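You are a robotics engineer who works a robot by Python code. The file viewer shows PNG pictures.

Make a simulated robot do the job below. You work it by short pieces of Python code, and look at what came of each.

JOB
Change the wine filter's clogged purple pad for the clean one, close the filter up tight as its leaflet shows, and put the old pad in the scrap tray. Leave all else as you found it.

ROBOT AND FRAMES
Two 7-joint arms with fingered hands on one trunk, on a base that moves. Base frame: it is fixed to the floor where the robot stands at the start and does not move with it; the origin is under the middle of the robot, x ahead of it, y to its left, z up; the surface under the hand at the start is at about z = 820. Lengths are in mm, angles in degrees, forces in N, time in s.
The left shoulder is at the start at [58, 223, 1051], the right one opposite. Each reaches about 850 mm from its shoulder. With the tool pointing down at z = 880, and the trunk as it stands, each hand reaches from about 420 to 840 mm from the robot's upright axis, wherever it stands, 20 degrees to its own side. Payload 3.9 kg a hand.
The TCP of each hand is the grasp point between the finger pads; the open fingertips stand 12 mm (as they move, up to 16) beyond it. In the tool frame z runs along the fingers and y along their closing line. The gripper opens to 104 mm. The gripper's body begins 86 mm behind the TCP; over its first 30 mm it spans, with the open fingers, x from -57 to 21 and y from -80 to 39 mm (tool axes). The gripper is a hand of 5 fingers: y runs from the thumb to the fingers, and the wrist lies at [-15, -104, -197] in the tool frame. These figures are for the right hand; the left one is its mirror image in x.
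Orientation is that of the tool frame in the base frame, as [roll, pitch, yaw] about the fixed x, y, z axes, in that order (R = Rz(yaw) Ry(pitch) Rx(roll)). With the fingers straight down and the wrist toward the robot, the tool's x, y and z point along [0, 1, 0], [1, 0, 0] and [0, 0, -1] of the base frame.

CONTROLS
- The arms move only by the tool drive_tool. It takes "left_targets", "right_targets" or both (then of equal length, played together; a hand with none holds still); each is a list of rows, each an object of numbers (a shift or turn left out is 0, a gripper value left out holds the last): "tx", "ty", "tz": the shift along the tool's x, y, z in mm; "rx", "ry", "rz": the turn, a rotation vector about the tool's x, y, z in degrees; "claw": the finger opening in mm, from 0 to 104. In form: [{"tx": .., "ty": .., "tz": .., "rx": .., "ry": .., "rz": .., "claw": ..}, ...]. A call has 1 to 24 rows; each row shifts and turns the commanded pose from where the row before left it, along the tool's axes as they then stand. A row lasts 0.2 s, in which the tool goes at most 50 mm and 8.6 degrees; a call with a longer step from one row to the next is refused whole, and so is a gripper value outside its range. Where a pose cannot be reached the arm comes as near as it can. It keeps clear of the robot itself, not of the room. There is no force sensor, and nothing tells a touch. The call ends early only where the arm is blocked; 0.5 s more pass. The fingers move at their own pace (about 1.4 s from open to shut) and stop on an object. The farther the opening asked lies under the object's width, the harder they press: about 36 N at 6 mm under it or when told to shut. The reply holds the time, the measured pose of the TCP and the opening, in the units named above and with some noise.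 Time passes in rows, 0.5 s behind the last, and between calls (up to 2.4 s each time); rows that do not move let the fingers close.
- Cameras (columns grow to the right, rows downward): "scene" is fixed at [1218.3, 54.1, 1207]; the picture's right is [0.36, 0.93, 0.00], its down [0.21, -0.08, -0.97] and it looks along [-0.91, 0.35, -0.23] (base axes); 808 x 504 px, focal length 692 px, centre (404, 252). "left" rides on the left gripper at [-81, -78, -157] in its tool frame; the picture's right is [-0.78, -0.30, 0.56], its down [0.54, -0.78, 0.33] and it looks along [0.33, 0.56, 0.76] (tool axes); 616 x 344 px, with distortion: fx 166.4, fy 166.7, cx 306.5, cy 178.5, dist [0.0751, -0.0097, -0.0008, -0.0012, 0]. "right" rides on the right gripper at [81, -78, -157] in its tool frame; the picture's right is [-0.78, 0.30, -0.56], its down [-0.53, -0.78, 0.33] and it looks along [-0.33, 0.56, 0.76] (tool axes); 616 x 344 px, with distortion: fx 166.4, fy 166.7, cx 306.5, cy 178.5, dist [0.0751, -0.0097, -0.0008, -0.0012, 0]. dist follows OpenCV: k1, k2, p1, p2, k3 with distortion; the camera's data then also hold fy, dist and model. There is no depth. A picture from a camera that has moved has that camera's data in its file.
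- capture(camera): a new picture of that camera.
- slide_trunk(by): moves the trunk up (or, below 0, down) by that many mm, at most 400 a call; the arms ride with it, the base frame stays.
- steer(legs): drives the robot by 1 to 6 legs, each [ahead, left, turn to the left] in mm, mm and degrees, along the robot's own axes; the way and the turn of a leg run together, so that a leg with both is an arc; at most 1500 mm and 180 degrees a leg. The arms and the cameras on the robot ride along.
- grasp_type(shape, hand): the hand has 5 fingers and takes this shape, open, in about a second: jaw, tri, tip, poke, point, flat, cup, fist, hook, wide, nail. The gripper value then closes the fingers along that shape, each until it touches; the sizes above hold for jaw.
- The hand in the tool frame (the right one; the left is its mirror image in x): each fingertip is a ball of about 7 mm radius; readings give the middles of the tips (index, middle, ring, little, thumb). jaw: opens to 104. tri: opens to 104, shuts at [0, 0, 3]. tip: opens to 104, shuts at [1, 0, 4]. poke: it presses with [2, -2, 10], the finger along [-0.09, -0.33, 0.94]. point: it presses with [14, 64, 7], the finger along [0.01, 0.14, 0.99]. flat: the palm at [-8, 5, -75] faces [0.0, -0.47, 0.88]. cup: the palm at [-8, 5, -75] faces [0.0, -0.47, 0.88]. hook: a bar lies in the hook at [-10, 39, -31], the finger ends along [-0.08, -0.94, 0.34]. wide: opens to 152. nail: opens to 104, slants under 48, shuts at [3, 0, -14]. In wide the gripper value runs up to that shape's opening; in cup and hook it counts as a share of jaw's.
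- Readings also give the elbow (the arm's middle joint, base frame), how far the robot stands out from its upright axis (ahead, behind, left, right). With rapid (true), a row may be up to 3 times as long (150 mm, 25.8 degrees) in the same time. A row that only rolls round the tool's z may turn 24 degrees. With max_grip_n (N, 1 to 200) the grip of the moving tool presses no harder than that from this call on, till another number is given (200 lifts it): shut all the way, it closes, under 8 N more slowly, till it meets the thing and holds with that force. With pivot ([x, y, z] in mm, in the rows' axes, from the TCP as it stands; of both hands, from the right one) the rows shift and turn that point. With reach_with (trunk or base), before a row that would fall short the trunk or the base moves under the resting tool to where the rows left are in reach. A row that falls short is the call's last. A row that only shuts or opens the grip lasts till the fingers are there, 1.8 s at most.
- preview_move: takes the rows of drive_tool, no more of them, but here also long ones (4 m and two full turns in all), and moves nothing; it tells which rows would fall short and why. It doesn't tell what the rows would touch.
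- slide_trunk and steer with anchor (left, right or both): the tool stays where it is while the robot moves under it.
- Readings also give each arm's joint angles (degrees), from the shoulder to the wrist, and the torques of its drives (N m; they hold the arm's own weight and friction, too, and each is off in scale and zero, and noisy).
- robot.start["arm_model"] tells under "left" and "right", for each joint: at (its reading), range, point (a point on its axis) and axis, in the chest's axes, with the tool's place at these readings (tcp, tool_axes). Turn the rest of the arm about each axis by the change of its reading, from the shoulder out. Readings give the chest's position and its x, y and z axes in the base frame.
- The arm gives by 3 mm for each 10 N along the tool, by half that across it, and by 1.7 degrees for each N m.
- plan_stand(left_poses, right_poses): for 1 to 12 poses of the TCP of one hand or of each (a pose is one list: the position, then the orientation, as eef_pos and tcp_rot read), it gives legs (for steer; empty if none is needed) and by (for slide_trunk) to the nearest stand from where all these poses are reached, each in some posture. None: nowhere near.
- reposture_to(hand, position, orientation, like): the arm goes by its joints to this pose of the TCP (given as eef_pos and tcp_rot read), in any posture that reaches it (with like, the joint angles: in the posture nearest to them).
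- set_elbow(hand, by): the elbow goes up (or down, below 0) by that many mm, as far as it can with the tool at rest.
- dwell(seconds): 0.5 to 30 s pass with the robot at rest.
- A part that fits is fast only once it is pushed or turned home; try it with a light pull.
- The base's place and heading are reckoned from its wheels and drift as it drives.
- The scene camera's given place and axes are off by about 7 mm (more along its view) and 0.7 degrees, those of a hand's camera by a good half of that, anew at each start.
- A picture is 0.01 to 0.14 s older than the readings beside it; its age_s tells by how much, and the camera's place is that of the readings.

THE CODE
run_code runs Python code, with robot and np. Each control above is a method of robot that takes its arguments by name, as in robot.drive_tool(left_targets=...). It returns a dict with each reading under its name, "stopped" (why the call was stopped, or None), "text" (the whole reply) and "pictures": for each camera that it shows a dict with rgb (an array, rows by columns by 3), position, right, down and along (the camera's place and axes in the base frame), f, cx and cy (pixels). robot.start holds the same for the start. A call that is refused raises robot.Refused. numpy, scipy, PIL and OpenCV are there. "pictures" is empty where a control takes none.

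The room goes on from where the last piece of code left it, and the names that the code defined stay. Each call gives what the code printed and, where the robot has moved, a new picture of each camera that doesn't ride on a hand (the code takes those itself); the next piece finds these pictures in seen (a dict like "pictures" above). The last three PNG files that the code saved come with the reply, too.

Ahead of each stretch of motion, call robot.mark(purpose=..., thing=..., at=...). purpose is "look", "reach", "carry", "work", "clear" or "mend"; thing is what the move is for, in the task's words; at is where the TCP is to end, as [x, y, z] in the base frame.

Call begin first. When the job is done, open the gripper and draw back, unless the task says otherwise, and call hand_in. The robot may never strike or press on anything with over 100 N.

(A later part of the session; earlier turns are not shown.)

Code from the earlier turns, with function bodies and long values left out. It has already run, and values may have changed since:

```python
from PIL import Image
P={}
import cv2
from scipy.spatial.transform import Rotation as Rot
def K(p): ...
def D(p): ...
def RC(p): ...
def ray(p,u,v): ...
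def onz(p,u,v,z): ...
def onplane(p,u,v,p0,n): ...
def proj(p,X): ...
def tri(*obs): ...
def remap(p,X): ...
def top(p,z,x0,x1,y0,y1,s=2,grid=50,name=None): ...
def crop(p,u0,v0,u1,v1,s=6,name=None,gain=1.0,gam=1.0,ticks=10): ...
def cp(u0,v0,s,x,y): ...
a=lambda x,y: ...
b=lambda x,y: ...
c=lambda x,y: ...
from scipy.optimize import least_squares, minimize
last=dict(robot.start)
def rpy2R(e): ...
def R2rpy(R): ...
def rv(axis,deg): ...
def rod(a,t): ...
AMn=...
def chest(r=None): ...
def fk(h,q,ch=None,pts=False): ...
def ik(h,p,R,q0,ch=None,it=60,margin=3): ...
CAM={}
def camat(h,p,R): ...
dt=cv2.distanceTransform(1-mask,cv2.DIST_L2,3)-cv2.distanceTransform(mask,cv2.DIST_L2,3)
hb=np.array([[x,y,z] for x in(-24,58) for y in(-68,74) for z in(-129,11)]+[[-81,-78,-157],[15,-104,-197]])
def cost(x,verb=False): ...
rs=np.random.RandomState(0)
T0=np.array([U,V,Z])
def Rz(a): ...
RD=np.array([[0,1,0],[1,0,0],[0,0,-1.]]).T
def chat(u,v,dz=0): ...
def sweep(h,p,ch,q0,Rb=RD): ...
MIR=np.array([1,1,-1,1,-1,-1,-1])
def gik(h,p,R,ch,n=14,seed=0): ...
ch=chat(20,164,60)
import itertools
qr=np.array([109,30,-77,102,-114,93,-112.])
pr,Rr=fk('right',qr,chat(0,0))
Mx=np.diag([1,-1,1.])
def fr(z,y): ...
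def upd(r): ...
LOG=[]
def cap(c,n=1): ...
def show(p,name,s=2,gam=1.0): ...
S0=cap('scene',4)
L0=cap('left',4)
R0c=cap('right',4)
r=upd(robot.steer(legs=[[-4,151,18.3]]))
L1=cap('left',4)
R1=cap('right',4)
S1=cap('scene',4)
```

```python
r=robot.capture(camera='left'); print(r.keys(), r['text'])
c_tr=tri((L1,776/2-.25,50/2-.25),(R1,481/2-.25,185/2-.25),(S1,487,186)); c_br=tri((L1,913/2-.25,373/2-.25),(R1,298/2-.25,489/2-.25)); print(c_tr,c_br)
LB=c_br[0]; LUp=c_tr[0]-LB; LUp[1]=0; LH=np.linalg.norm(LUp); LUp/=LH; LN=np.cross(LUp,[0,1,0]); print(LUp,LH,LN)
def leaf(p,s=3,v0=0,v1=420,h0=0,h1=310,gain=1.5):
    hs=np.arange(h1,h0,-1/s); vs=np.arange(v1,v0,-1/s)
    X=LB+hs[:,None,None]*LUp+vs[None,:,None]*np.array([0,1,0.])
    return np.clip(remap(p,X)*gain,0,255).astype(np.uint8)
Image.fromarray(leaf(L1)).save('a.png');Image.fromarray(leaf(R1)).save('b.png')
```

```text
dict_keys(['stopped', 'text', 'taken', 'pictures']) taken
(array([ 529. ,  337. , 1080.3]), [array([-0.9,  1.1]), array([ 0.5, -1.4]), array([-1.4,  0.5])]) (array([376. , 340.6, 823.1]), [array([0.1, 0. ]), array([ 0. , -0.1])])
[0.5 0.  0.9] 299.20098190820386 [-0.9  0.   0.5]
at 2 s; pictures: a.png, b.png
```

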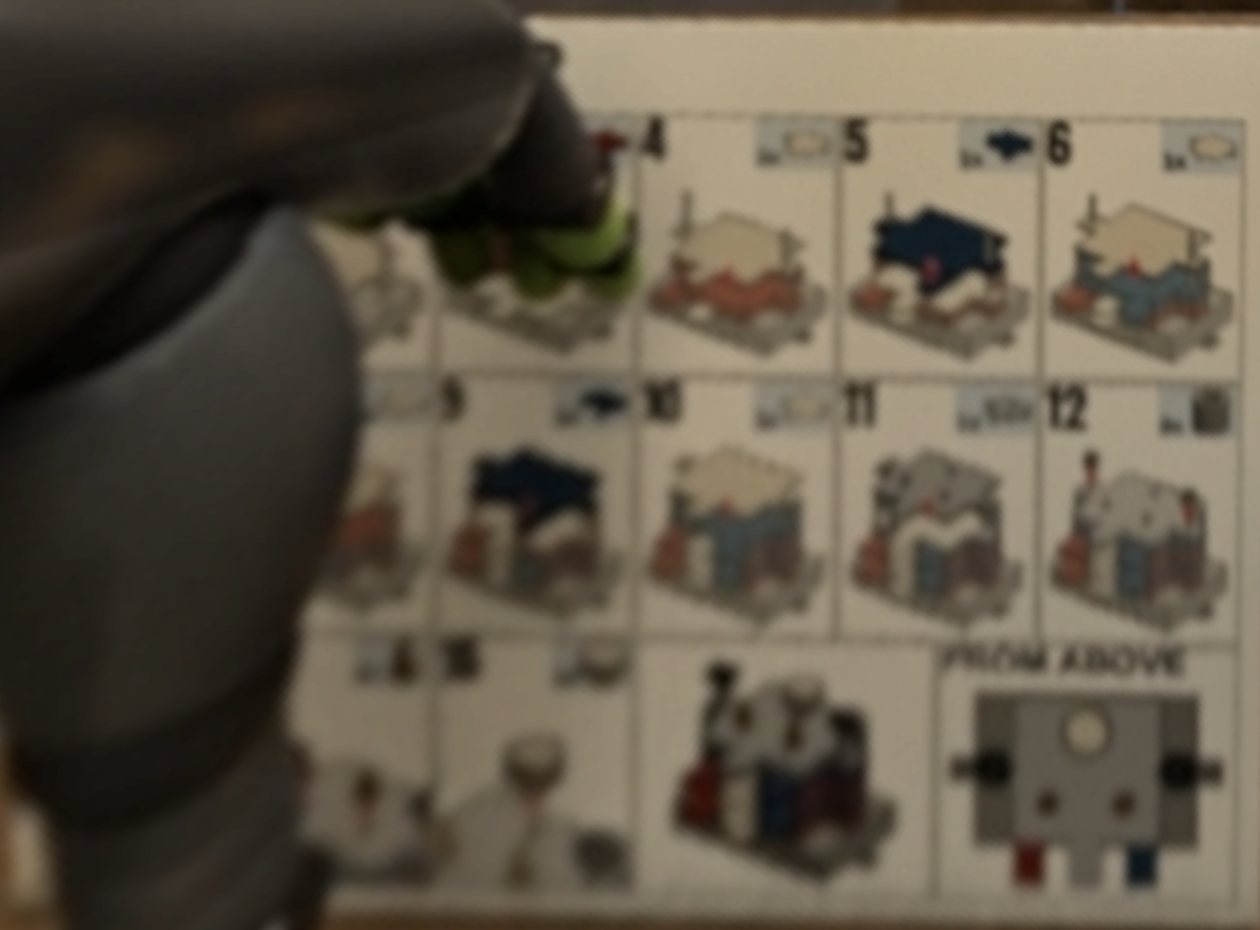

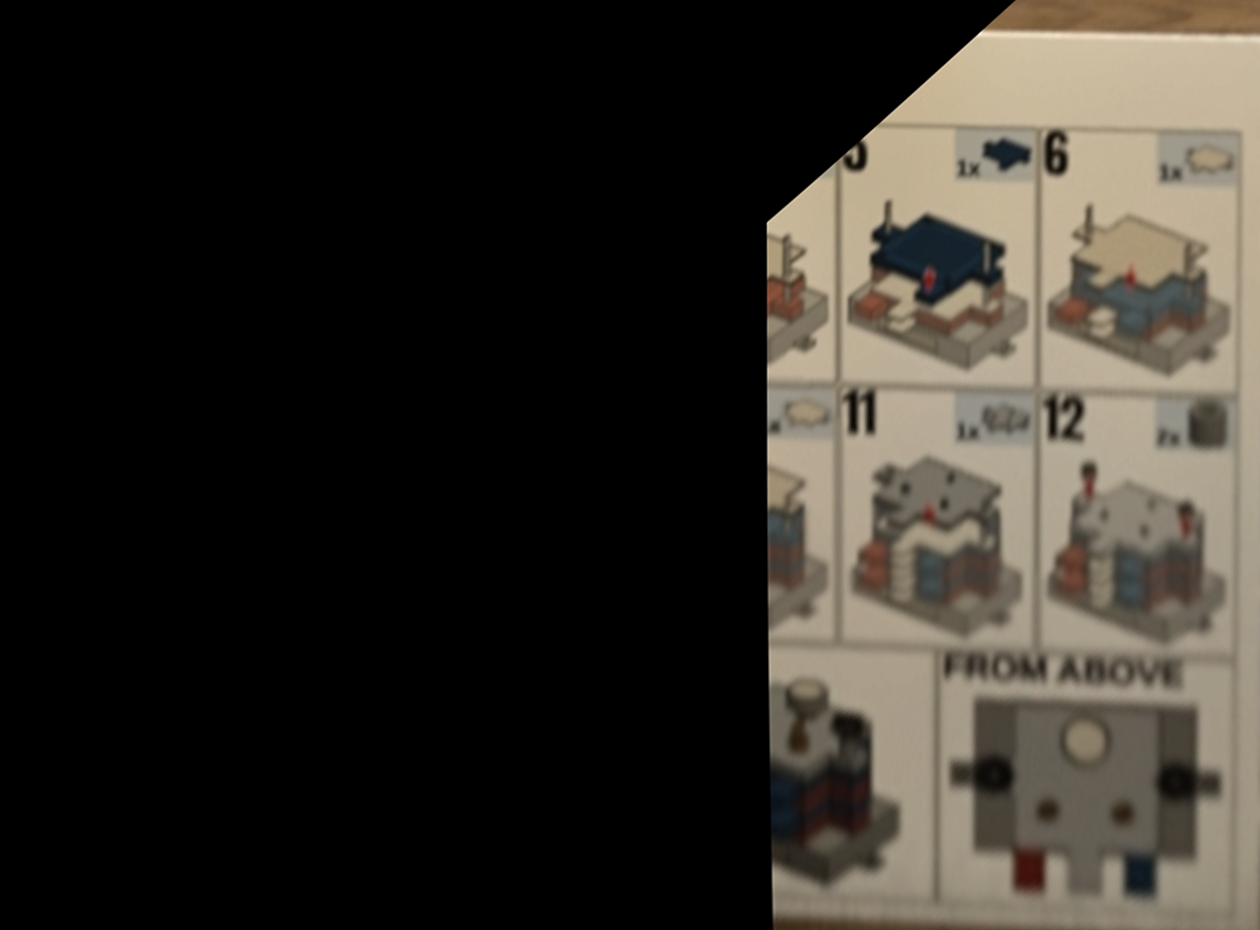

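```python
def chest(r=None):
    r=r or last; return T0@np.array(r['chest position']),T0@np.array(r['chest axes']).T
def meas(h): return T0@np.array(last[h+'_eef_pos']),T0@rpy2R(last[h+'_tcp_rot'])
def Q(h): return np.array(last[h+'_joint angles'])
def ang(Ra,Rb): return np.degrees(Rot.from_matrix(Rb@Ra.T).as_rotvec())
CMD={h:meas(h) for h in('left','right')}
def mark(purpose,thing,p): robot.mark(purpose=purpose,thing=thing,at=[float(x) for x in T0.T@np.array(p,float)])
def path(h,wps,step=40,rot=7.5,n=None,blend=0,start=None,ease=True):
    """wps: list of (p,R); returns list of poses; corners rounded by blend (mm)"""
    ps=[start or CMD[h]]+[(np.array(p,float),R) for p,R in wps]
    dp=[];dR=[]
    for (p0,R0),(p1,R1) in zip(ps[:-1],ps[1:]):
        w=Rot.from_matrix(R1@R0.T).as_rotvec(); L_=max(np.linalg.norm(p1-p0),np.degrees(np.linalg.norm(w))*step/rot,1e-3)
        k=max(2,int(L_/ (step/20)))
        for i in range(k): dp.append(p0+(p1-p0)*i/k); dR.append(Rot.from_rotvec(w*i/k).as_matrix()@R0)
    dp.append(ps[-1][0]);dR.append(ps[-1][1]); dp=np.array(dp);dR=np.array(dR)
    if blend:
        k=int(blend/(step/20)); N=len(dp); sp=dp.copy(); sR=dR.copy()
        for i in range(1,N-1):
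            j=min(k,i,N-1-i); sp[i]=dp[i-j:i+j+1].mean(0); sR[i]=Rot.from_matrix(dR[i-j:i+j+1]).mean().as_matrix()
        dp,dR=sp,sR
    RR=Rot.from_matrix(dR); ds=np.maximum(np.linalg.norm(np.diff(dp,axis=0),axis=1)/step,np.degrees((RR[1:]*RR[:-1].inv()).magnitude())/rot)+1e-9
    s=np.r_[0,np.cumsum(ds)]
    if n is None: n=max(1,int(np.ceil(s[-1]+(1 if ease and s[-1]>1.5 else 0)-1e-6)))
    w=np.ones(n)
    if ease and n>=3 and n-1>=s[-1]-1e-6: w[0]=w[-1]=0.5
    t=np.minimum(np.cumsum(w)/w.sum()*s[-1],s[-1])
    from scipy.spatial.transform import Slerp
    Rs=Slerp(s,RR)(t).as_matrix()
    return [(np.array([np.interp(x,s,dp[:,i]) for i in range(3)]),R) for x,R in zip(t,Rs)]
def rows(h,poses,claw=None,start=None):
    p,R=start or CMD[h]; out=[]
    for i,(p1,R1) in enumerate(poses):
        t=R.T@(p1-p); w=np.degrees(Rot.from_matrix(R.T@R1).as_rotvec())
        d=dict(zip(['tx','ty','tz','rx','ry','rz'],[round(float(x),4) for x in np.r_[t,w]]))
        c=claw[i] if isinstance(claw,(list,tuple,np.ndarray)) else claw
        if c is not None: d['claw']=float(c)
        out.append(d); p,R=p1,R1
    return out
def status(hs=('left','right')):
    for h in hs:
        p,R=meas(h); print(h,'at',p,'err',p-CMD[h][0],'rot err',ang(CMD[h][1],R),'grip',last[h+'_grip_width'],'q',Q(h).round(),'tq',last[h+'_joint torques'])
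def play(left=None,right=None,lc=None,rc=None,quiet=False,**kw):
    pl={h:x for h,x in(('left',left),('right',right)) if x is not None}; n=max(len(x) for x in pl.values()); rw={}
    for h,x in pl.items():
        c=lc if h=='left' else rc
        x=list(x)+[x[-1]]*(n-len(x)); pl[h]=x
        if isinstance(c,(list,tuple,np.ndarray)): c=list(c)+[None]*(n-len(c))
        rw[h]=rows(h,x,c)
    k=int(np.ceil(n/24)); m=int(np.ceil(n/k))
    for i in range(0,n,m):
        r=upd(robot.drive_tool(**{h+'_targets':rw[h][i:i+m] for h in pl},**kw))
        for h in pl: CMD[h]=pl[h][min(i+m,n)-1]
        if r.get('stopped'):
            print(r['text']); status(pl); raise RuntimeError('stopped')
    if not quiet: status(pl)
    return r
def prev(left=None,right=None):
    kw={}
    for h,x in(('left',left),('right',right)):
        if x is not None:
            if len(x)>24: x=[x[int(i)] for i in np.linspace(0,len(x)-1,24).round()]
            kw[h+'_targets']=rows(h,x)
    print(robot.preview_move(**kw)['text'])
def camat(h,p,R):
    c=dict(P[h]); c['position']=p+R@CAM[h][0]; M=CAM[h][1]@R.T; c['right'],c['down'],c['along']=M; return c
ey=np.array([0,1.,0]);ex=np.array([1.,0,0]);ez=np.array([0,0,1.])
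g=np.array([[LB+ey*a_+LUp*b_ for a_ in np.linspace(250,416,9)] for b_ in np.linspace(0,LH,7)]).reshape(-1,3)
q0=Q('left'); p0,R0=fk('left',q0); rng=AMn['left']['rng']
def cost(x,verb=False):
    q=q0+x*30; p,R,J,A=fk('left',q,None,True); c=camat('left',p,R)
    uv=np.nan_to_num(proj(c,g),nan=-300); uc=np.clip(uv,0,[615,343])
    d=dt[uc[:,1].astype(int),uc[:,0].astype(int)]-np.linalg.norm(uv-uc,axis=1)
    G=uv.reshape(7,9,2); r1=np.linalg.norm(np.diff(G,axis=1),axis=2)/20.75; r2=np.linalg.norm(np.diff(G,axis=0),axis=2)/(LH/6)
    H=p+hb@R.T; cl=((H-LB)@LN).min(); res=np.r_[r1.ravel(),r2.ravel()]
    lim=np.clip(8-np.minimum(q-rng[:,0],rng[:,1]-q),0,None).sum()
    if verb: print(p,R2rpy(R),'clear',round(cl),round(H[:,2].min()),'res %.2f %.2f'%(res.min(),res.mean()),'vis',round(d.min()),'rot',round(np.linalg.norm(ang(R0,R))),q.round(),J[3].round())
    return np.mean(1/(res+.05))+0.02*np.sum(np.clip(2-d,0,None))/5+0.05*max(0,40-cl)+0.05*max(0,900-H[:,2].min())+0.0008*np.linalg.norm(p-p0)+0.005*np.linalg.norm(ang(R0,R))+0.1*lim+0.03*np.linalg.norm(x)
out=[]
for k in range(10):
    r=minimize(cost,rs.randn(7)*.6,method='Powell',options=dict(maxfev=2000)); out.append((r.fun,r.x))
for f,x in sorted(out,key=lambda t:t[0])[:6]:
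    print(round(f,2),end=' ');cost(x,True)
```

```text
1.64 [ 425.4  739.8 1127.6] [174.2 -24.6 107.2] clear 40 1101 res 0.46 0.83 vis 2 rot 30 [ 26. 105.  18.  98.  74. -89.  11.] [  73.  689. 1142.]
1.75 [ 362.2  703.1 1138.7] [166.  -29.3 130.4] clear 108 1103 res 0.43 0.83 vis 2 rot 49 [ 36. 135.  -8. 116.  81. -79.  44.] [  -5.  608. 1265.]
2.04 [ 336.7  602.6 1289.5] [142.  -22.7 110.1] clear 222 1234 res 0.31 0.62 vis 2 rot 45 [ 47. 111.  31. 117.  81. -91.  23.] [  18.  676. 1163.]
2.1 [ 222.6  642.8 1281.7] [160.  -30.5 137.3] clear 306 1241 res 0.36 0.66 vis 2 rot 55 [  51.  139.   13.  111.   91. -106.   29.] [ -71.  587. 1250.]
2.14 [ 274.9  602.1 1276. ] [139.9 -25.  119.5] clear 268 1218 res 0.31 0.59 vis 2 rot 50 [  53.  109.   34.  125.   79. -105.   26.] [  10.  679. 1149.]
2.31 [ 257.8  474.8 1246.4] [145.1 -58.8  73.8] clear 271 1201 res 0.33 0.60 vis 2 rot 73 [ 70. 108.  31. 136. 109. -85.  -7.] [  -6.  683. 1120.]
at 2 s; pictures: none, as the robot has not moved
```

```python
pl=path('left',[([412,738,1128],rpy2R([174,-25,107]))])
prev(left=pl)
mark('look','leaflet',pl[-1][0])
r=play(left=pl); print(r['pictures'].keys())
L2=cap('left',6); Image.fromarray(leaf(L2)).save('a.png'); show(L2,'b.png',gam=.8)
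```

```text
every row is in reach
left fingertips at the last pose, as now bent (base frame): [[210.0, 857.0, 1130.0], [201.0, 871.0, 1136.0], [194.0, 882.0, 1147.0], [187.0, 884.0, 1170.0], [109.0, 798.0, 1122.0]]
left at [ 411.2  736.  1128.6] err [-0.8 -2.   0.6] rot err [ 0.1 -0.1  0.1] grip 103.9 q [ 28. 101.  22. 101.  71. -95.  10.] tq [6.62, 17.94, 7.07, -1.53, -0.47, 0.42, 0.09]
dict_keys([])
at 5 s; pictures: scene, a.png, b.png
```

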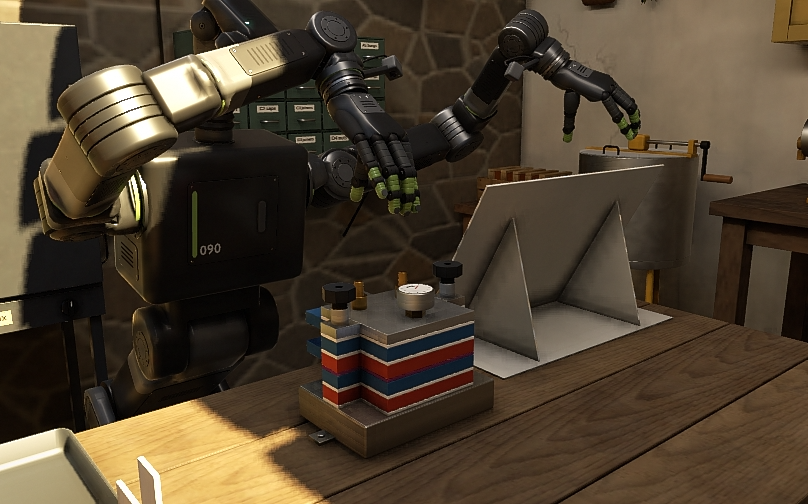

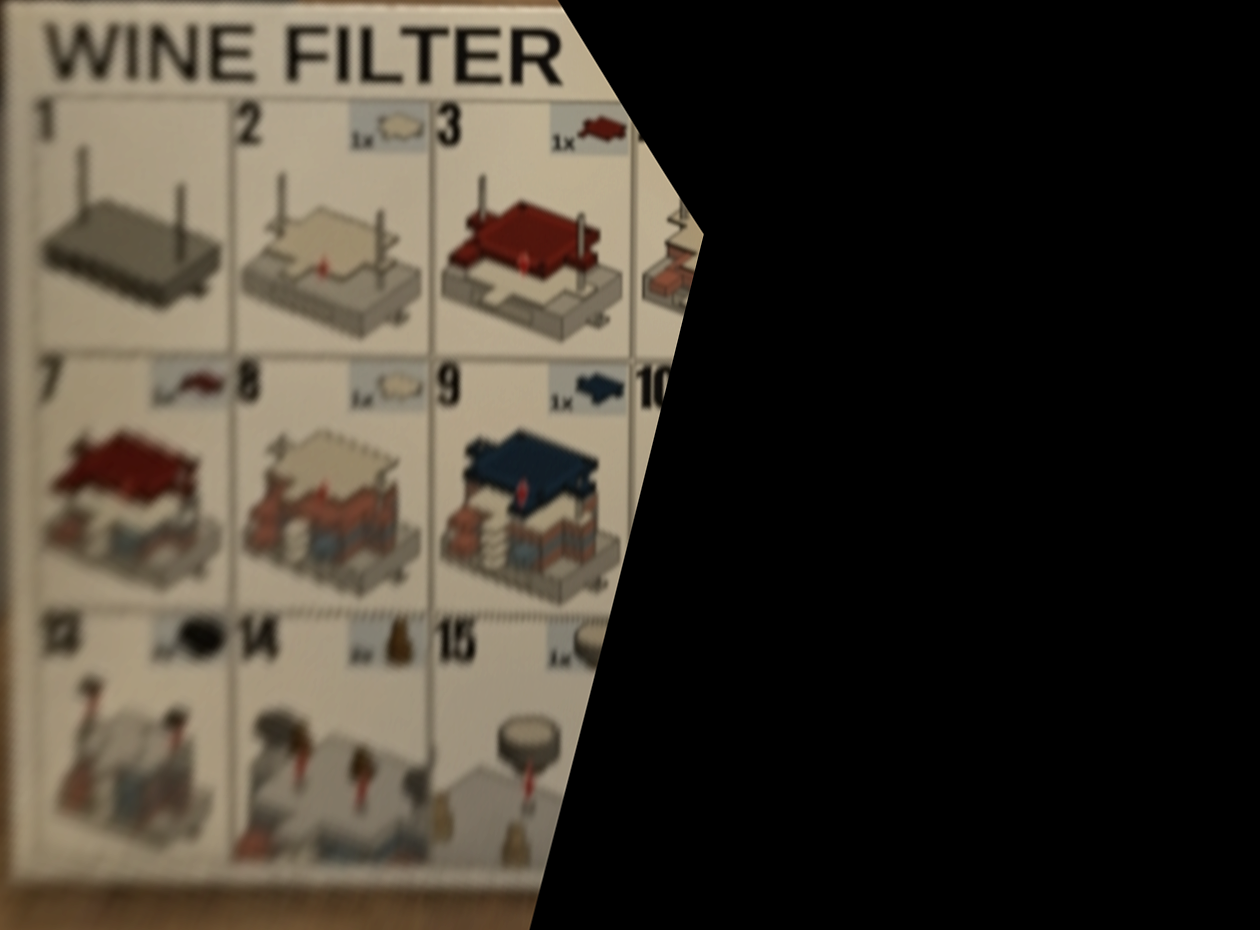

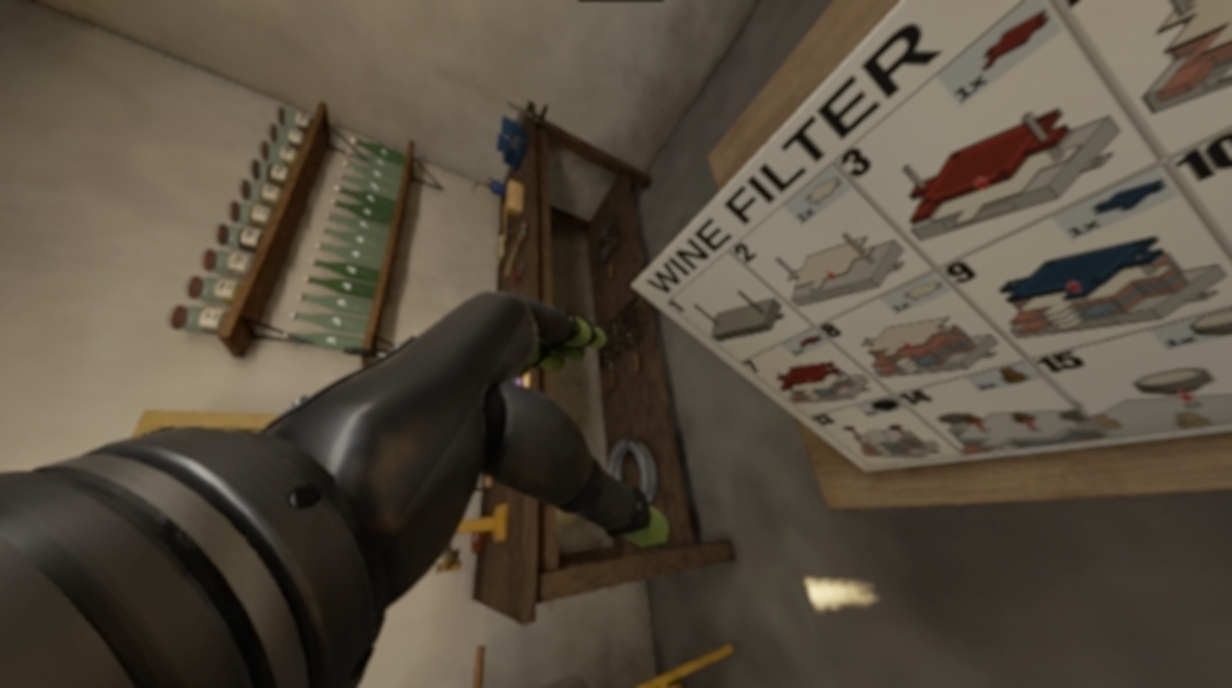

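```python
mark('reach','right knob',[551,81,988])
r=upd(robot.grasp_type(shape='tri',hand='right')); print(r['right_fingertips'],r['right_grip_width']); status()
R2=cap('right',6); S2=cap('scene',6)
crop(R2,225,135,385,285,7,'a.png',gam=.75); crop(S2,300,60,460,230,6,'b.png',gam=.6); crop(L1,405,0,616,135,6,'c.png',gam=.7)
```

```text
[[7.4, 58.3, 2.4], [-8.8, 58.7, 3.8], [-25.0, -7.0, -50.5], [-36.3, -9.3, -56.0], [0.1, -59.6, 2.6]] 102.2
left at [ 411.3  736.2 1128.4] err [-0.7 -1.8  0.4] rot err [-0.1 -0.   0.1] grip 103.9 q [ 28. 101.  22. 101.  71. -95.  10.] tq [5.69, 17.85, 6.61, -1.6, -0.5, 0.49, 0.11]
right at [ 452.1  211.1 1069.7] err [-0.6  0.5 -0.5] rot err [0. 0. 0.] grip 102.2 q [ 121.    7.  -72.  100. -103.  108.  -92.] tq [10.78, 2.16, 7.98, -2.68, -0.81, -0.05, 0.03]
at 6 s; pictures: scene, a.png, b.png, c.png
```

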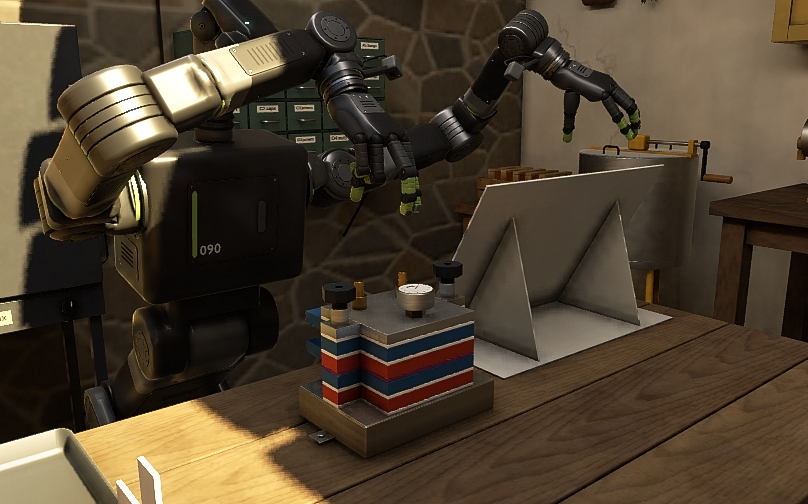

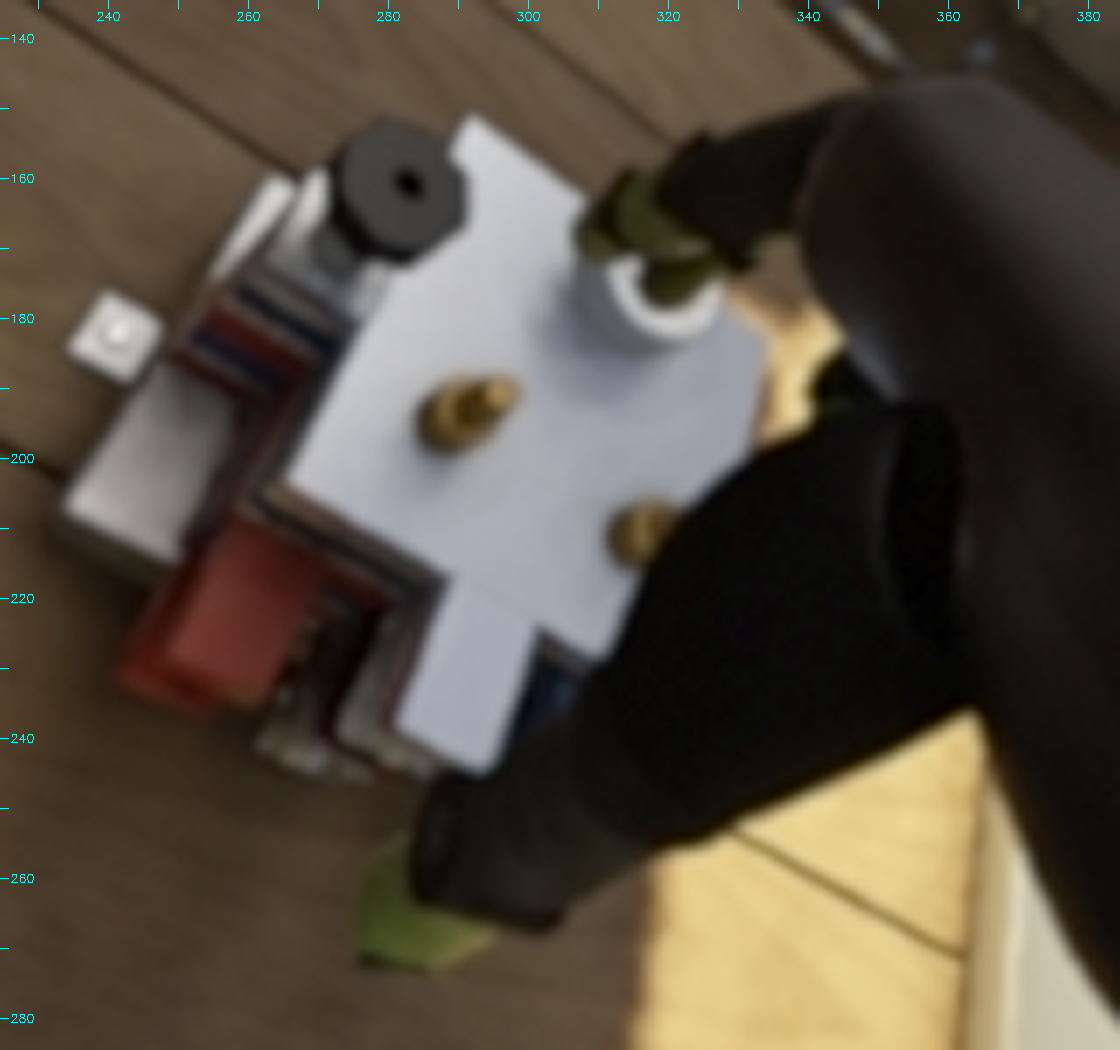

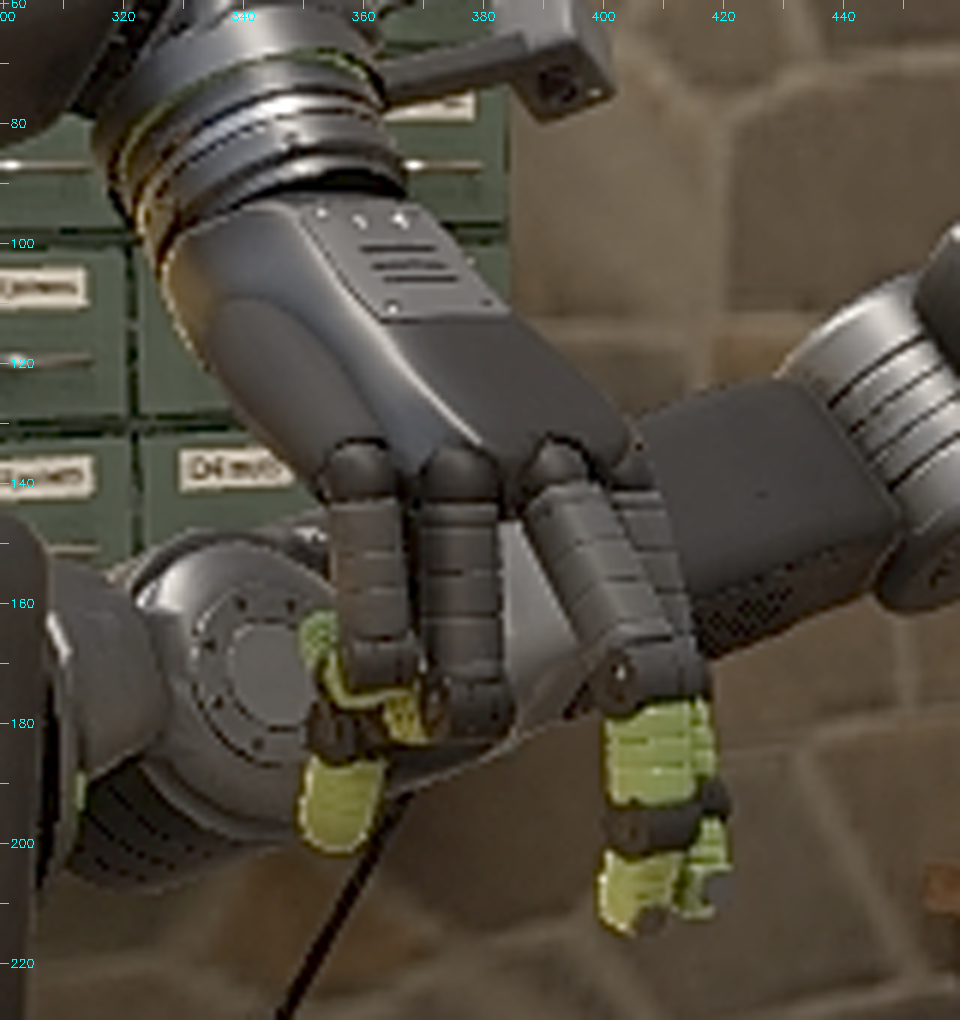

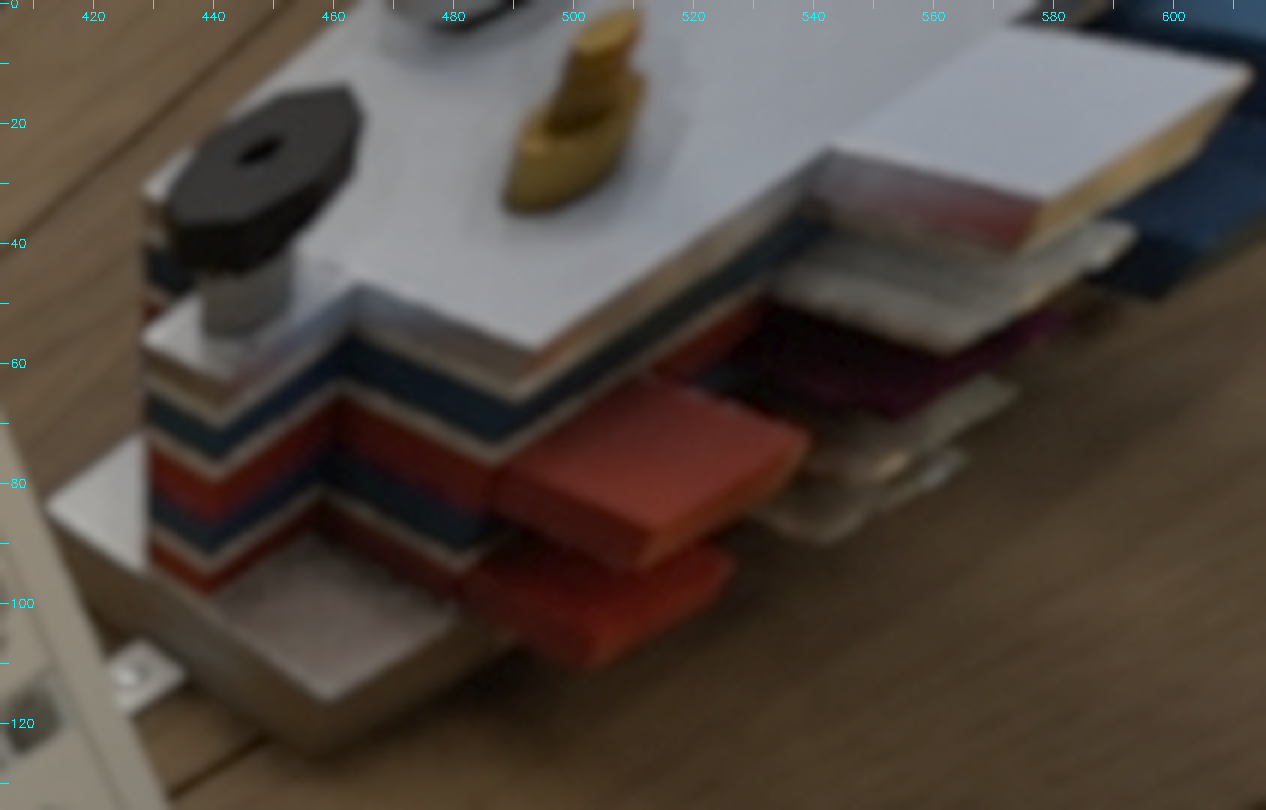

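```python
def pt(p,u0,v0,s): return lambda x,y:(p,np.array(cp(u0,v0,s,x,y)))
a=pt(S0,280,240,6); b=pt(L0,280,80,7); c=pt(R0c,0,10,6); d=pt(R2,225,135,7); e=pt(L1,405,0,6)
L0['pre']=R0c['pre']=True
OBS={'a,-a,zt':[a(645,570),b(445,280),c(1055,483)],'a,a,zt':[a(1164,424),b(181,600),c(143,76),d(472,114),e(143,188)],
'-a,-a,zt':[a(247,397),b(806,458),c(830,925),d(598,662)],'-a,a,zt':[b(443,856),d(287,481),e(540,347)],
'w,-e,zt':[a(337,537),c(1152,684)],'-w,-e,zt':[a(244,494),b(728,290)],'w,-a,zt':[a(480,506)],'w,e,zt':[a(1110,338),e(143,341)],'-w,a,zt':[e(358,285)],
'a,-a,zb':[a(650,1057)],'a,a,zb':[a(1160,865)],'w,-e,zb':[a(350,1012)],
'bx,-by,zb':[a(518,1123),c(1189,730)],'-bx,-by,zb':[a(118,876),b(945,527),c(1055,1100)],'bx,by,zb':[a(1283,835),d(275,174),e(47,502)],'-bx,by,zb':[b(500,1000),d(62,510),e(327,699)],
'bx,-by,0':[a(518,1311)],'bx,by,0':[a(1283,1005)],'-bx,-by,0':[a(122,1055)],
'0,-k,zk':[a(354,281),b(598,213),c(1039,598)],'0,k,zk':[a(1004,142),b(182,706),d(408,184),e(260,152)],
'-t,-tw,zt':[b(792,712),c(242,1040),d(487,775),e(1255,72)],'-t,tw,zt':[b(708,800),d(394,726),e(1042,201)],'-a,-tw,zt':[b(660,625),c(402,832),d(538,622),e(1012,25)],'-a,tw,zt':[b(580,708),c(118,766),d(447,577),e(832,147)],
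'-t,a,zr':[b(607,978),d(168,657),e(655,531)],'-t,a-2*tw,zr':[b(677,903),e(808,438)],
'-t,-a,zbl':[a(154,425),b(957,575),c(742,1128)],'-t,-a+2*tw,zbl':[b(862,660),c(508,1103)],
'0,-sy,2':[a(247,1172),b(812,440),c(1168,943)],'0,sy,2':[b(378,910),d(116,333),e(135,674)]}
DIM=dict(a=66,w=16,e=99,zt=130,zb=34,bx=69,by=100,k=83,zk=172,t=106,tw=16,zr=94,zbl=114,sy=112)
CAL=dict(scene=np.zeros(6),left=np.zeros(6),right=np.zeros(6),pre=np.zeros(3)); FP=np.array([551,164,820,0.])
def cal(p,C=None):
    C=C or CAL; x=C[p['cam']]; q=dict(p); M=RC(p)
    pos=p['position']+M.T@x[:3]; M=Rot.from_rotvec(np.radians(x[3:])).as_matrix()@M
    if p.get('pre'):
        Rr=Rz(C['pre'][2]+1e-12); pos=Rr@pos+[C['pre'][0],C['pre'][1],0]; M=M@Rr.T
    q['position']=pos; q['right'],q['down'],q['along']=M; return q
def f2w(X,F=None):
    F=FP if F is None else F; return np.asarray(X,float)@Rz(F[3]+1e-12).T+F[:3]
dk=list(DIM)
def unpack(x): return dict(scene=x[:6],left=x[6:12],right=x[12:18],pre=x[18:21]),x[21:25],dict(zip(dk,x[25:]))
def res(x):
    C,F,Dm=unpack(x); out=[]
    for k,ob in OBS.items():
        X=f2w(eval(k,{},Dm),F)
        for p,uv in ob: out+=list((proj(cal(p,C),X)-uv)/0.5)
    out+=list(x[:6]/[5,5,8,.5,.5,.5])+list(x[6:18]/([2.5]*3+[.3]*3+[2.5]*3+[.3]*3))+list(x[18:21]/[4,4,.4])+[(F[2]-820)/3]
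    return np.array(out)
x0=np.r_[np.zeros(21),FP,list(DIM.values())]; s=least_squares(res,x0,loss='soft_l1'); CAL,FP,DIM=unpack(s.x)
np.set_printoptions(precision=2,suppress=True)
print(CAL,FP,{k:round(v,1) for k,v in DIM.items()},np.std(s.fun)*.5); print(np.sqrt(np.diag(np.linalg.inv(s.jac.T@s.jac)))[21:25])
print(f2w([0,-DIM['k'],DIM['zk']]),f2w([0,DIM['k'],DIM['zk']]))
top(cal(R0c),FP[2]+DIM['zk'],520,580,50,110,12,10,'a.png'); top(cal(R2),FP[2]+DIM['zk'],520,580,220,280,12,10,'b.png'); top(cal(L1),FP[2]+DIM['zk'],520,580,220,280,12,10,'c.png')
```

```text
{'scene': array([ 0.25,  1.77,  1.53, -0.22,  0.21, -0.31]), 'left': array([ 0.65,  0.02,  0.41,  0.09, -0.1 , -0.42]), 'right': array([ 0.69, -0.59, -2.19,  0.16,  0.16,  0.17]), 'pre': array([ 0.94,  2.17, -0.05])} [548.05 164.66 818.86  -0.03] {'a': np.float64(65.6), 'w': np.float64(15.7), 'e': np.float64(98.0), 'zt': np.float64(132.4), 'zb': np.float64(37.6), 'bx': np.float64(69.3), 'by': np.float64(98.8), 'k': np.float64(82.2), 'zk': np.float64(175.3), 't': np.float64(105.7), 'tw': np.float64(14.1), 'zr': np.float64(98.8), 'zbl': np.float64(117.5), 'sy': np.float64(112.2)} 1.1167832392073753
[2.38 2.17 2.4  0.22]
[548.    82.48 994.21] [548.09 246.83 994.21]
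at 6 s; pictures: a.png, b.png, c.png
```

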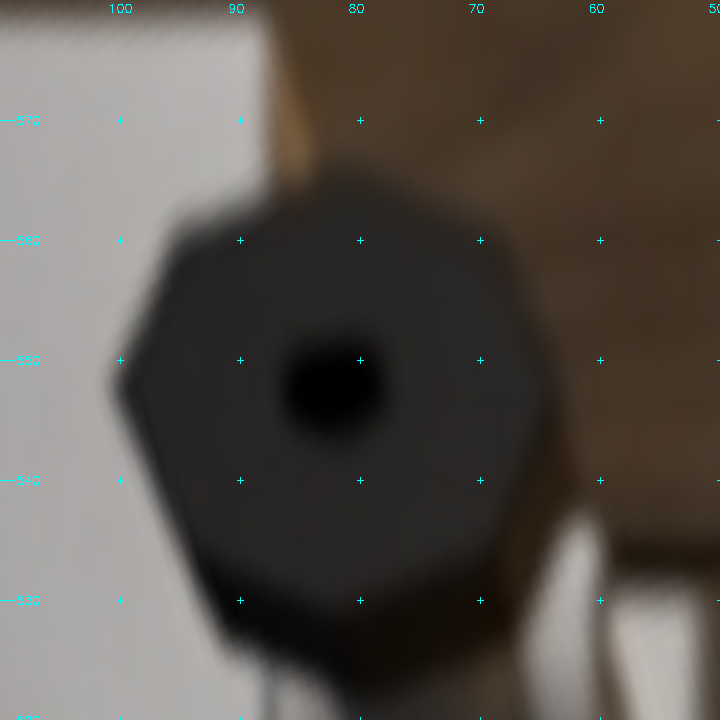

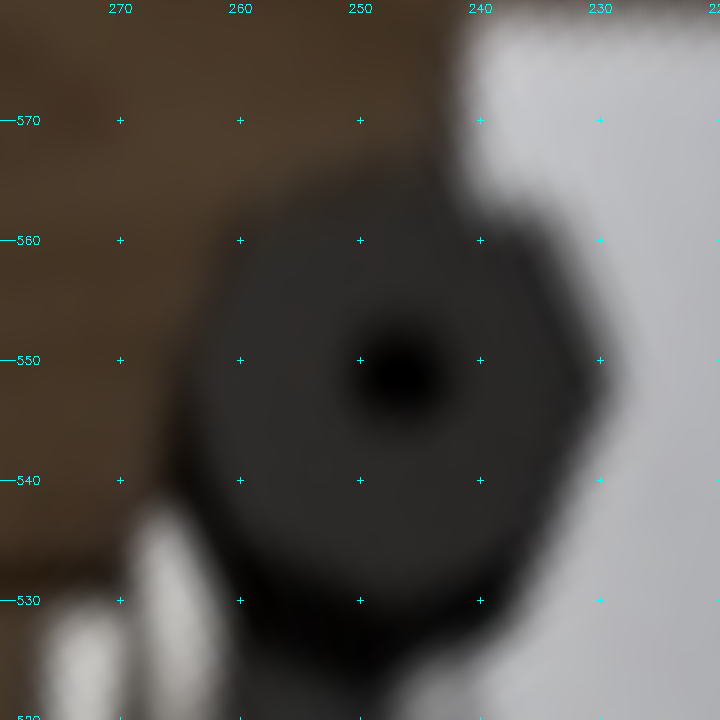

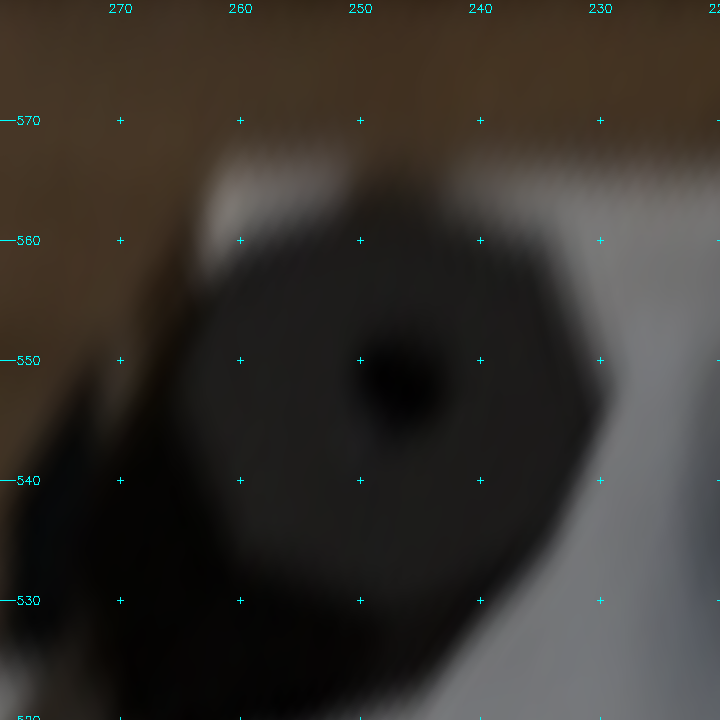

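```python
for k,ob in OBS.items():
    X=f2w(eval(k,{},DIM))
    for p,uv in ob:
        r_=proj(cal(p),X)-uv
        if np.abs(r_).max()>1.0: print(k,p['cam'],p.get('pre'),r_)
for h in CMD: 
    CMD[h]=meas(h)
kR=f2w([0,-DIM['k'],DIM['zk']])
def down(yaw): return Rz(yaw+1e-12)@RD
pl=path('right',[(kR+[0,0,38],down(-112.5))])
print(len(pl)); 
pl2=[pl[i] for i in (3,7,11,len(pl)-1)]+[(kR+[0,0,-3],down(y)) for y in (-112.5,-90,-60,-30,0,20,30,40,50,60,67.5)]
prev(right=pl2)
```

```text
-a,-a,zt right None [11.4   5.93]
-a,a,zt left None [-1.04  0.31]
w,-e,zt right True [-0.42  1.08]
-w,a,zt left None [ 0.27 -1.09]
-bx,-by,zb right True [-1.91 -0.41]
-bx,-by,0 scene None [ 0.12 -1.85]
-t,tw,zt left None [1.36 0.31]
-t,a,zr left True [-1.36  0.34]
-t,a,zr left None [-1.01  0.29]
-t,-a,zbl scene None [-1.09  0.03]
-t,-a,zbl left True [ 1.41 -1.15]
-t,-a+2*tw,zbl left True [ 1.92 -0.07]
-t,-a+2*tw,zbl right True [ 1.09 -1.01]
0,-sy,2 scene None [0.23 1.42]
0,-sy,2 left True [-1.98  1.74]
0,-sy,2 right True [0.42 1.11]
0,sy,2 left None [-0.76  1.11]
16
right hand would fall short: row 14, 15 (row 14: joint 7 at its end (1 is at the shoulder); short by 0.0 mm and 6.0 degrees; another posture of the arm reaches the last pose; with reach_with the robot looks for a place from which the rows are in reach)
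right fingertips at the last pose, as now bent (base frame): [[491.0, 308.0, 990.0], [508.0, 308.0, 989.0], [519.0, 241.0, 1042.0], [531.0, 238.0, 1048.0], [491.0, 191.0, 990.0]]
at 6 s; pictures: scene
```

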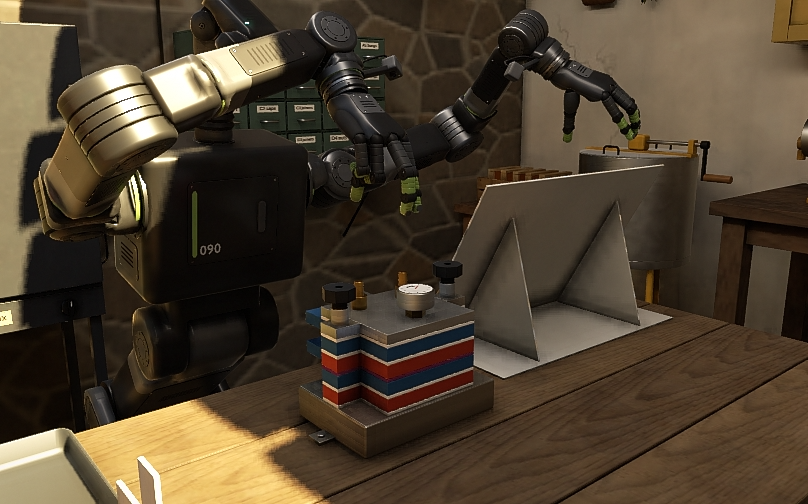

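```python
OBS['-a,-a,zt'].pop()
prev(right=[pl[i] for i in (3,7,11,len(pl)-1)]+[(kR+[0,0,-3],down(y)) for y in (-112.5,-120,-127,-135)])
mark('reach','right knob',kR+[0,0,-3])
r=play(right=pl,rc=list(np.linspace(100,58,len(pl)))); print(r['right_fingertips'],r['right_elbow'],r['chest position'])
R3=cap('right',6); S3=cap('scene',6); show(R3,'a.png',gam=.75); crop(S3,270,150,480,360,6,'b.png',gam=.6)
```

```text
right hand would fall short: row 8 (row 8: joint 3, 6 at its end (1 is at the shoulder); short by 1.0 mm and 6.0 degrees; the last pose is in reach with the trunk moved by 50.0 mm; with reach_with the robot looks for a place from which the rows are in reach)
right fingertips at the last pose, as now bent (base frame): [[476.0, 194.0, 989.0], [460.0, 201.0, 988.0], [476.0, 267.0, 1042.0], [466.0, 274.0, 1048.0], [521.0, 303.0, 991.0]]
right at [ 548.68   83.23 1034.  ] err [0.68 0.75 1.79] rot err [ 0.02 -0.22  0.  ] grip 57.6 q [ 140.  -11. -140.   51.  -42.  115.  -33.] tq [12.61, 5.38, 2.25, -5.9, -0.39, 0.44, 0.07]
[[9.4, 36.5, 3.8], [-7.7, 36.9, 3.1], [-25.0, -6.8, -55.4], [-36.2, -7.5, -62.6], [0.3, -37.5, 3.0]] [312.8, 107.3, 1246.6] [-10.9, 158.2, 1058.2]
at 9 s; pictures: scene, a.png, b.png
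```

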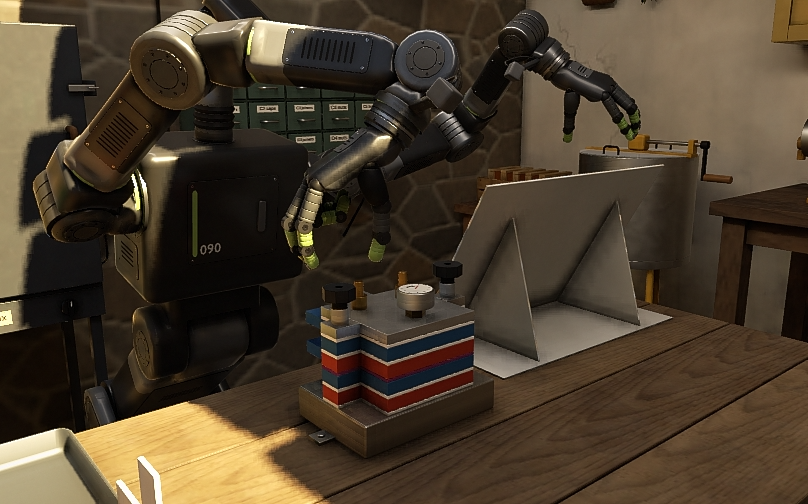

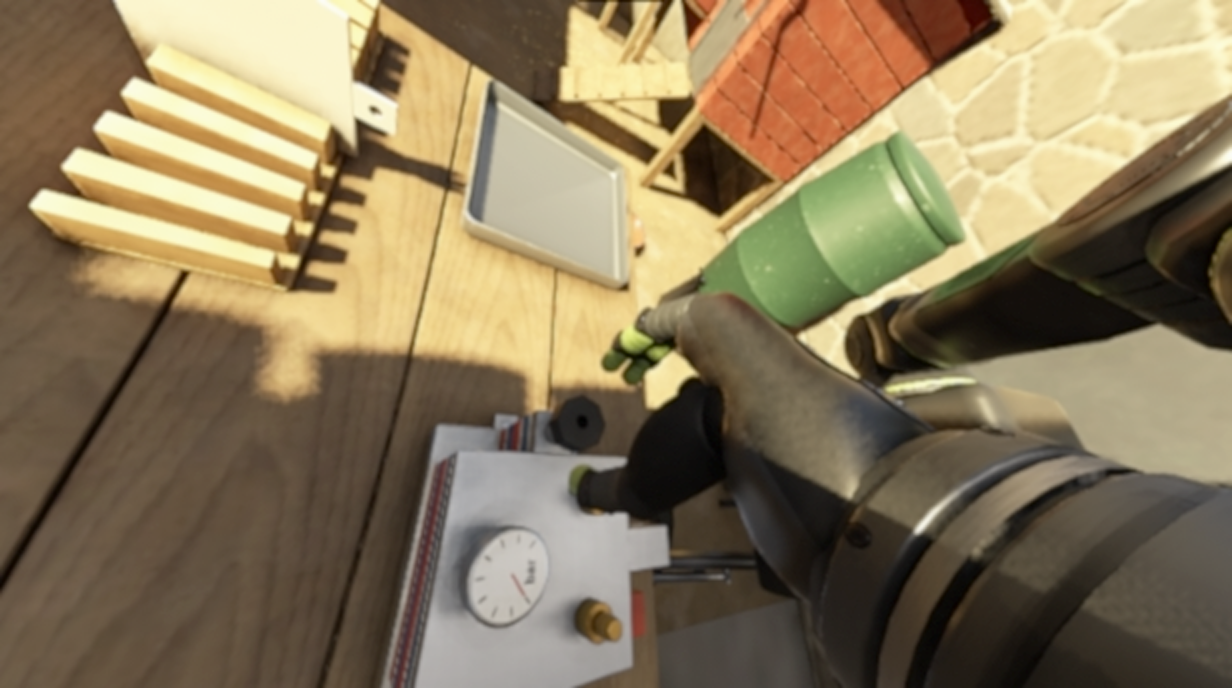

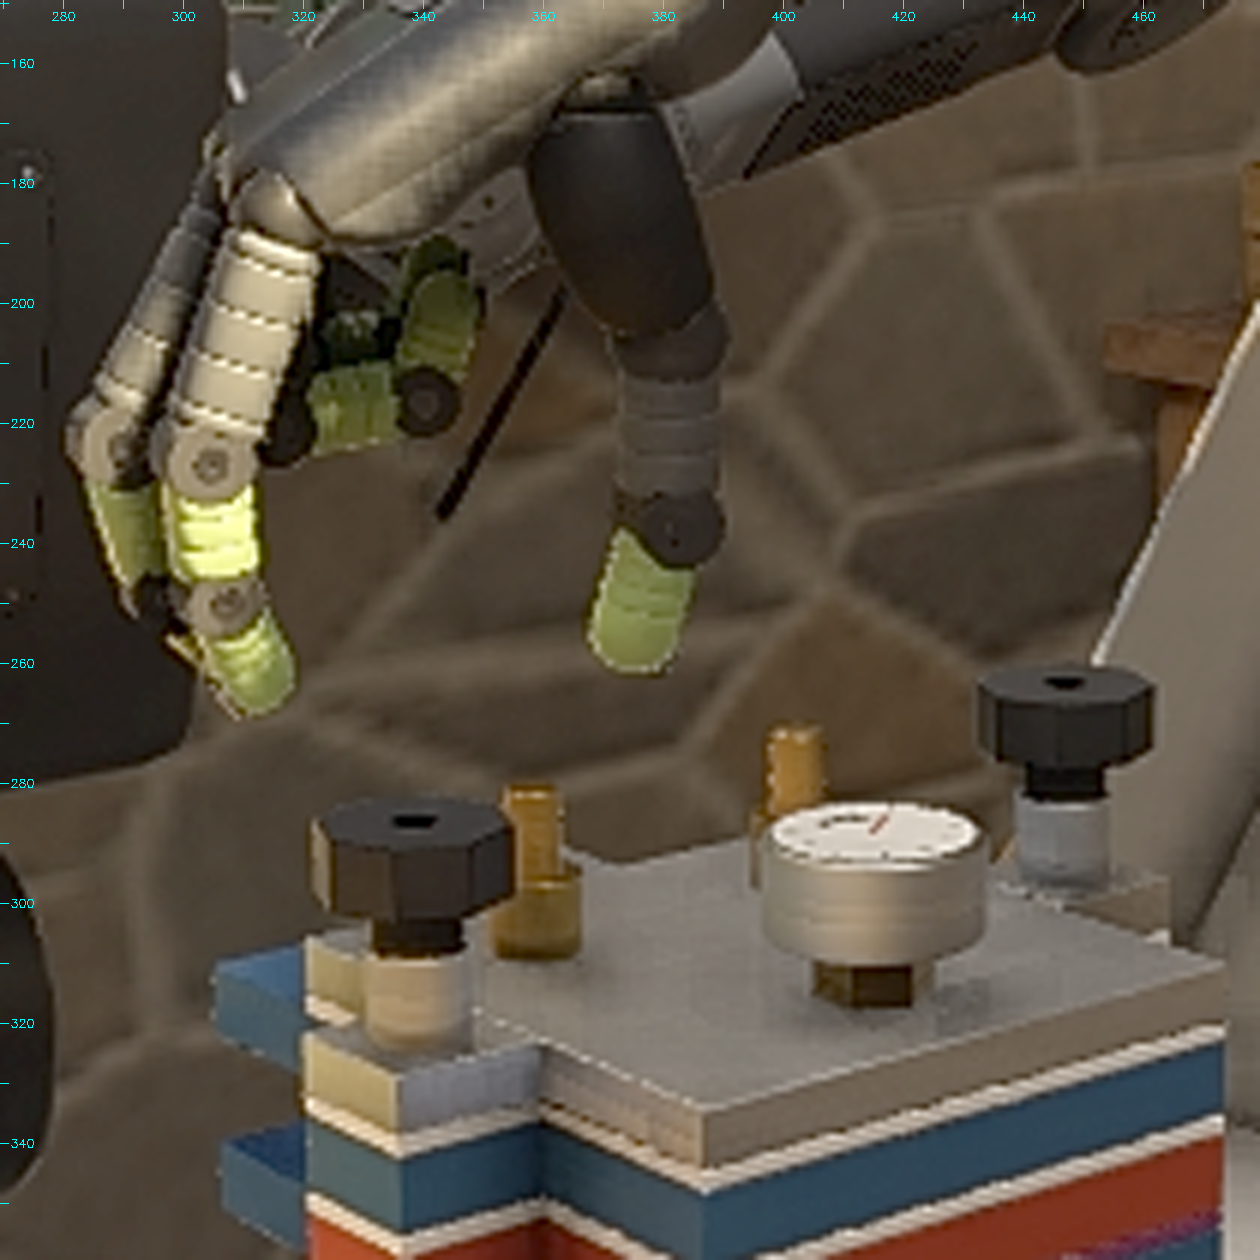

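```python
crop(R3,180,180,350,344,7,'a.png',gam=.75)
def dots(p,Xs,u0,v0,u1,v1,s,name,gam=.7,rad=0):
    im=crop(p,u0,v0,u1,v1,s,None,gam=gam); pc=cal(p)
    for X in Xs:
        uv=proj(pc,X)
        if np.isnan(uv).any(): continue
        c_=(int((uv[0]-u0+.5)*s),int((uv[1]-v0+.5)*s)); cv2.drawMarker(im,c_,(255,0,255),0,10,1)
        if rad: cv2.circle(im,c_,int(rad*pc['f']/((X-pc['position'])@pc['along'])*s),(255,0,255),1,cv2.LINE_AA)
    Image.fromarray(im).save(name)
def tips(h,p=None):
    p_,R=p or meas(h); return p_+np.array(last[h+'_fingertips'])@R.T
dots(S3,tips('right'),280,180,400,280,9,'b.png',rad=7)
dots(R3,tips('right'),270,140,370,270,9,'c.png',rad=7)
```

```text
at 9 s; pictures: a.png, b.png, c.png
```

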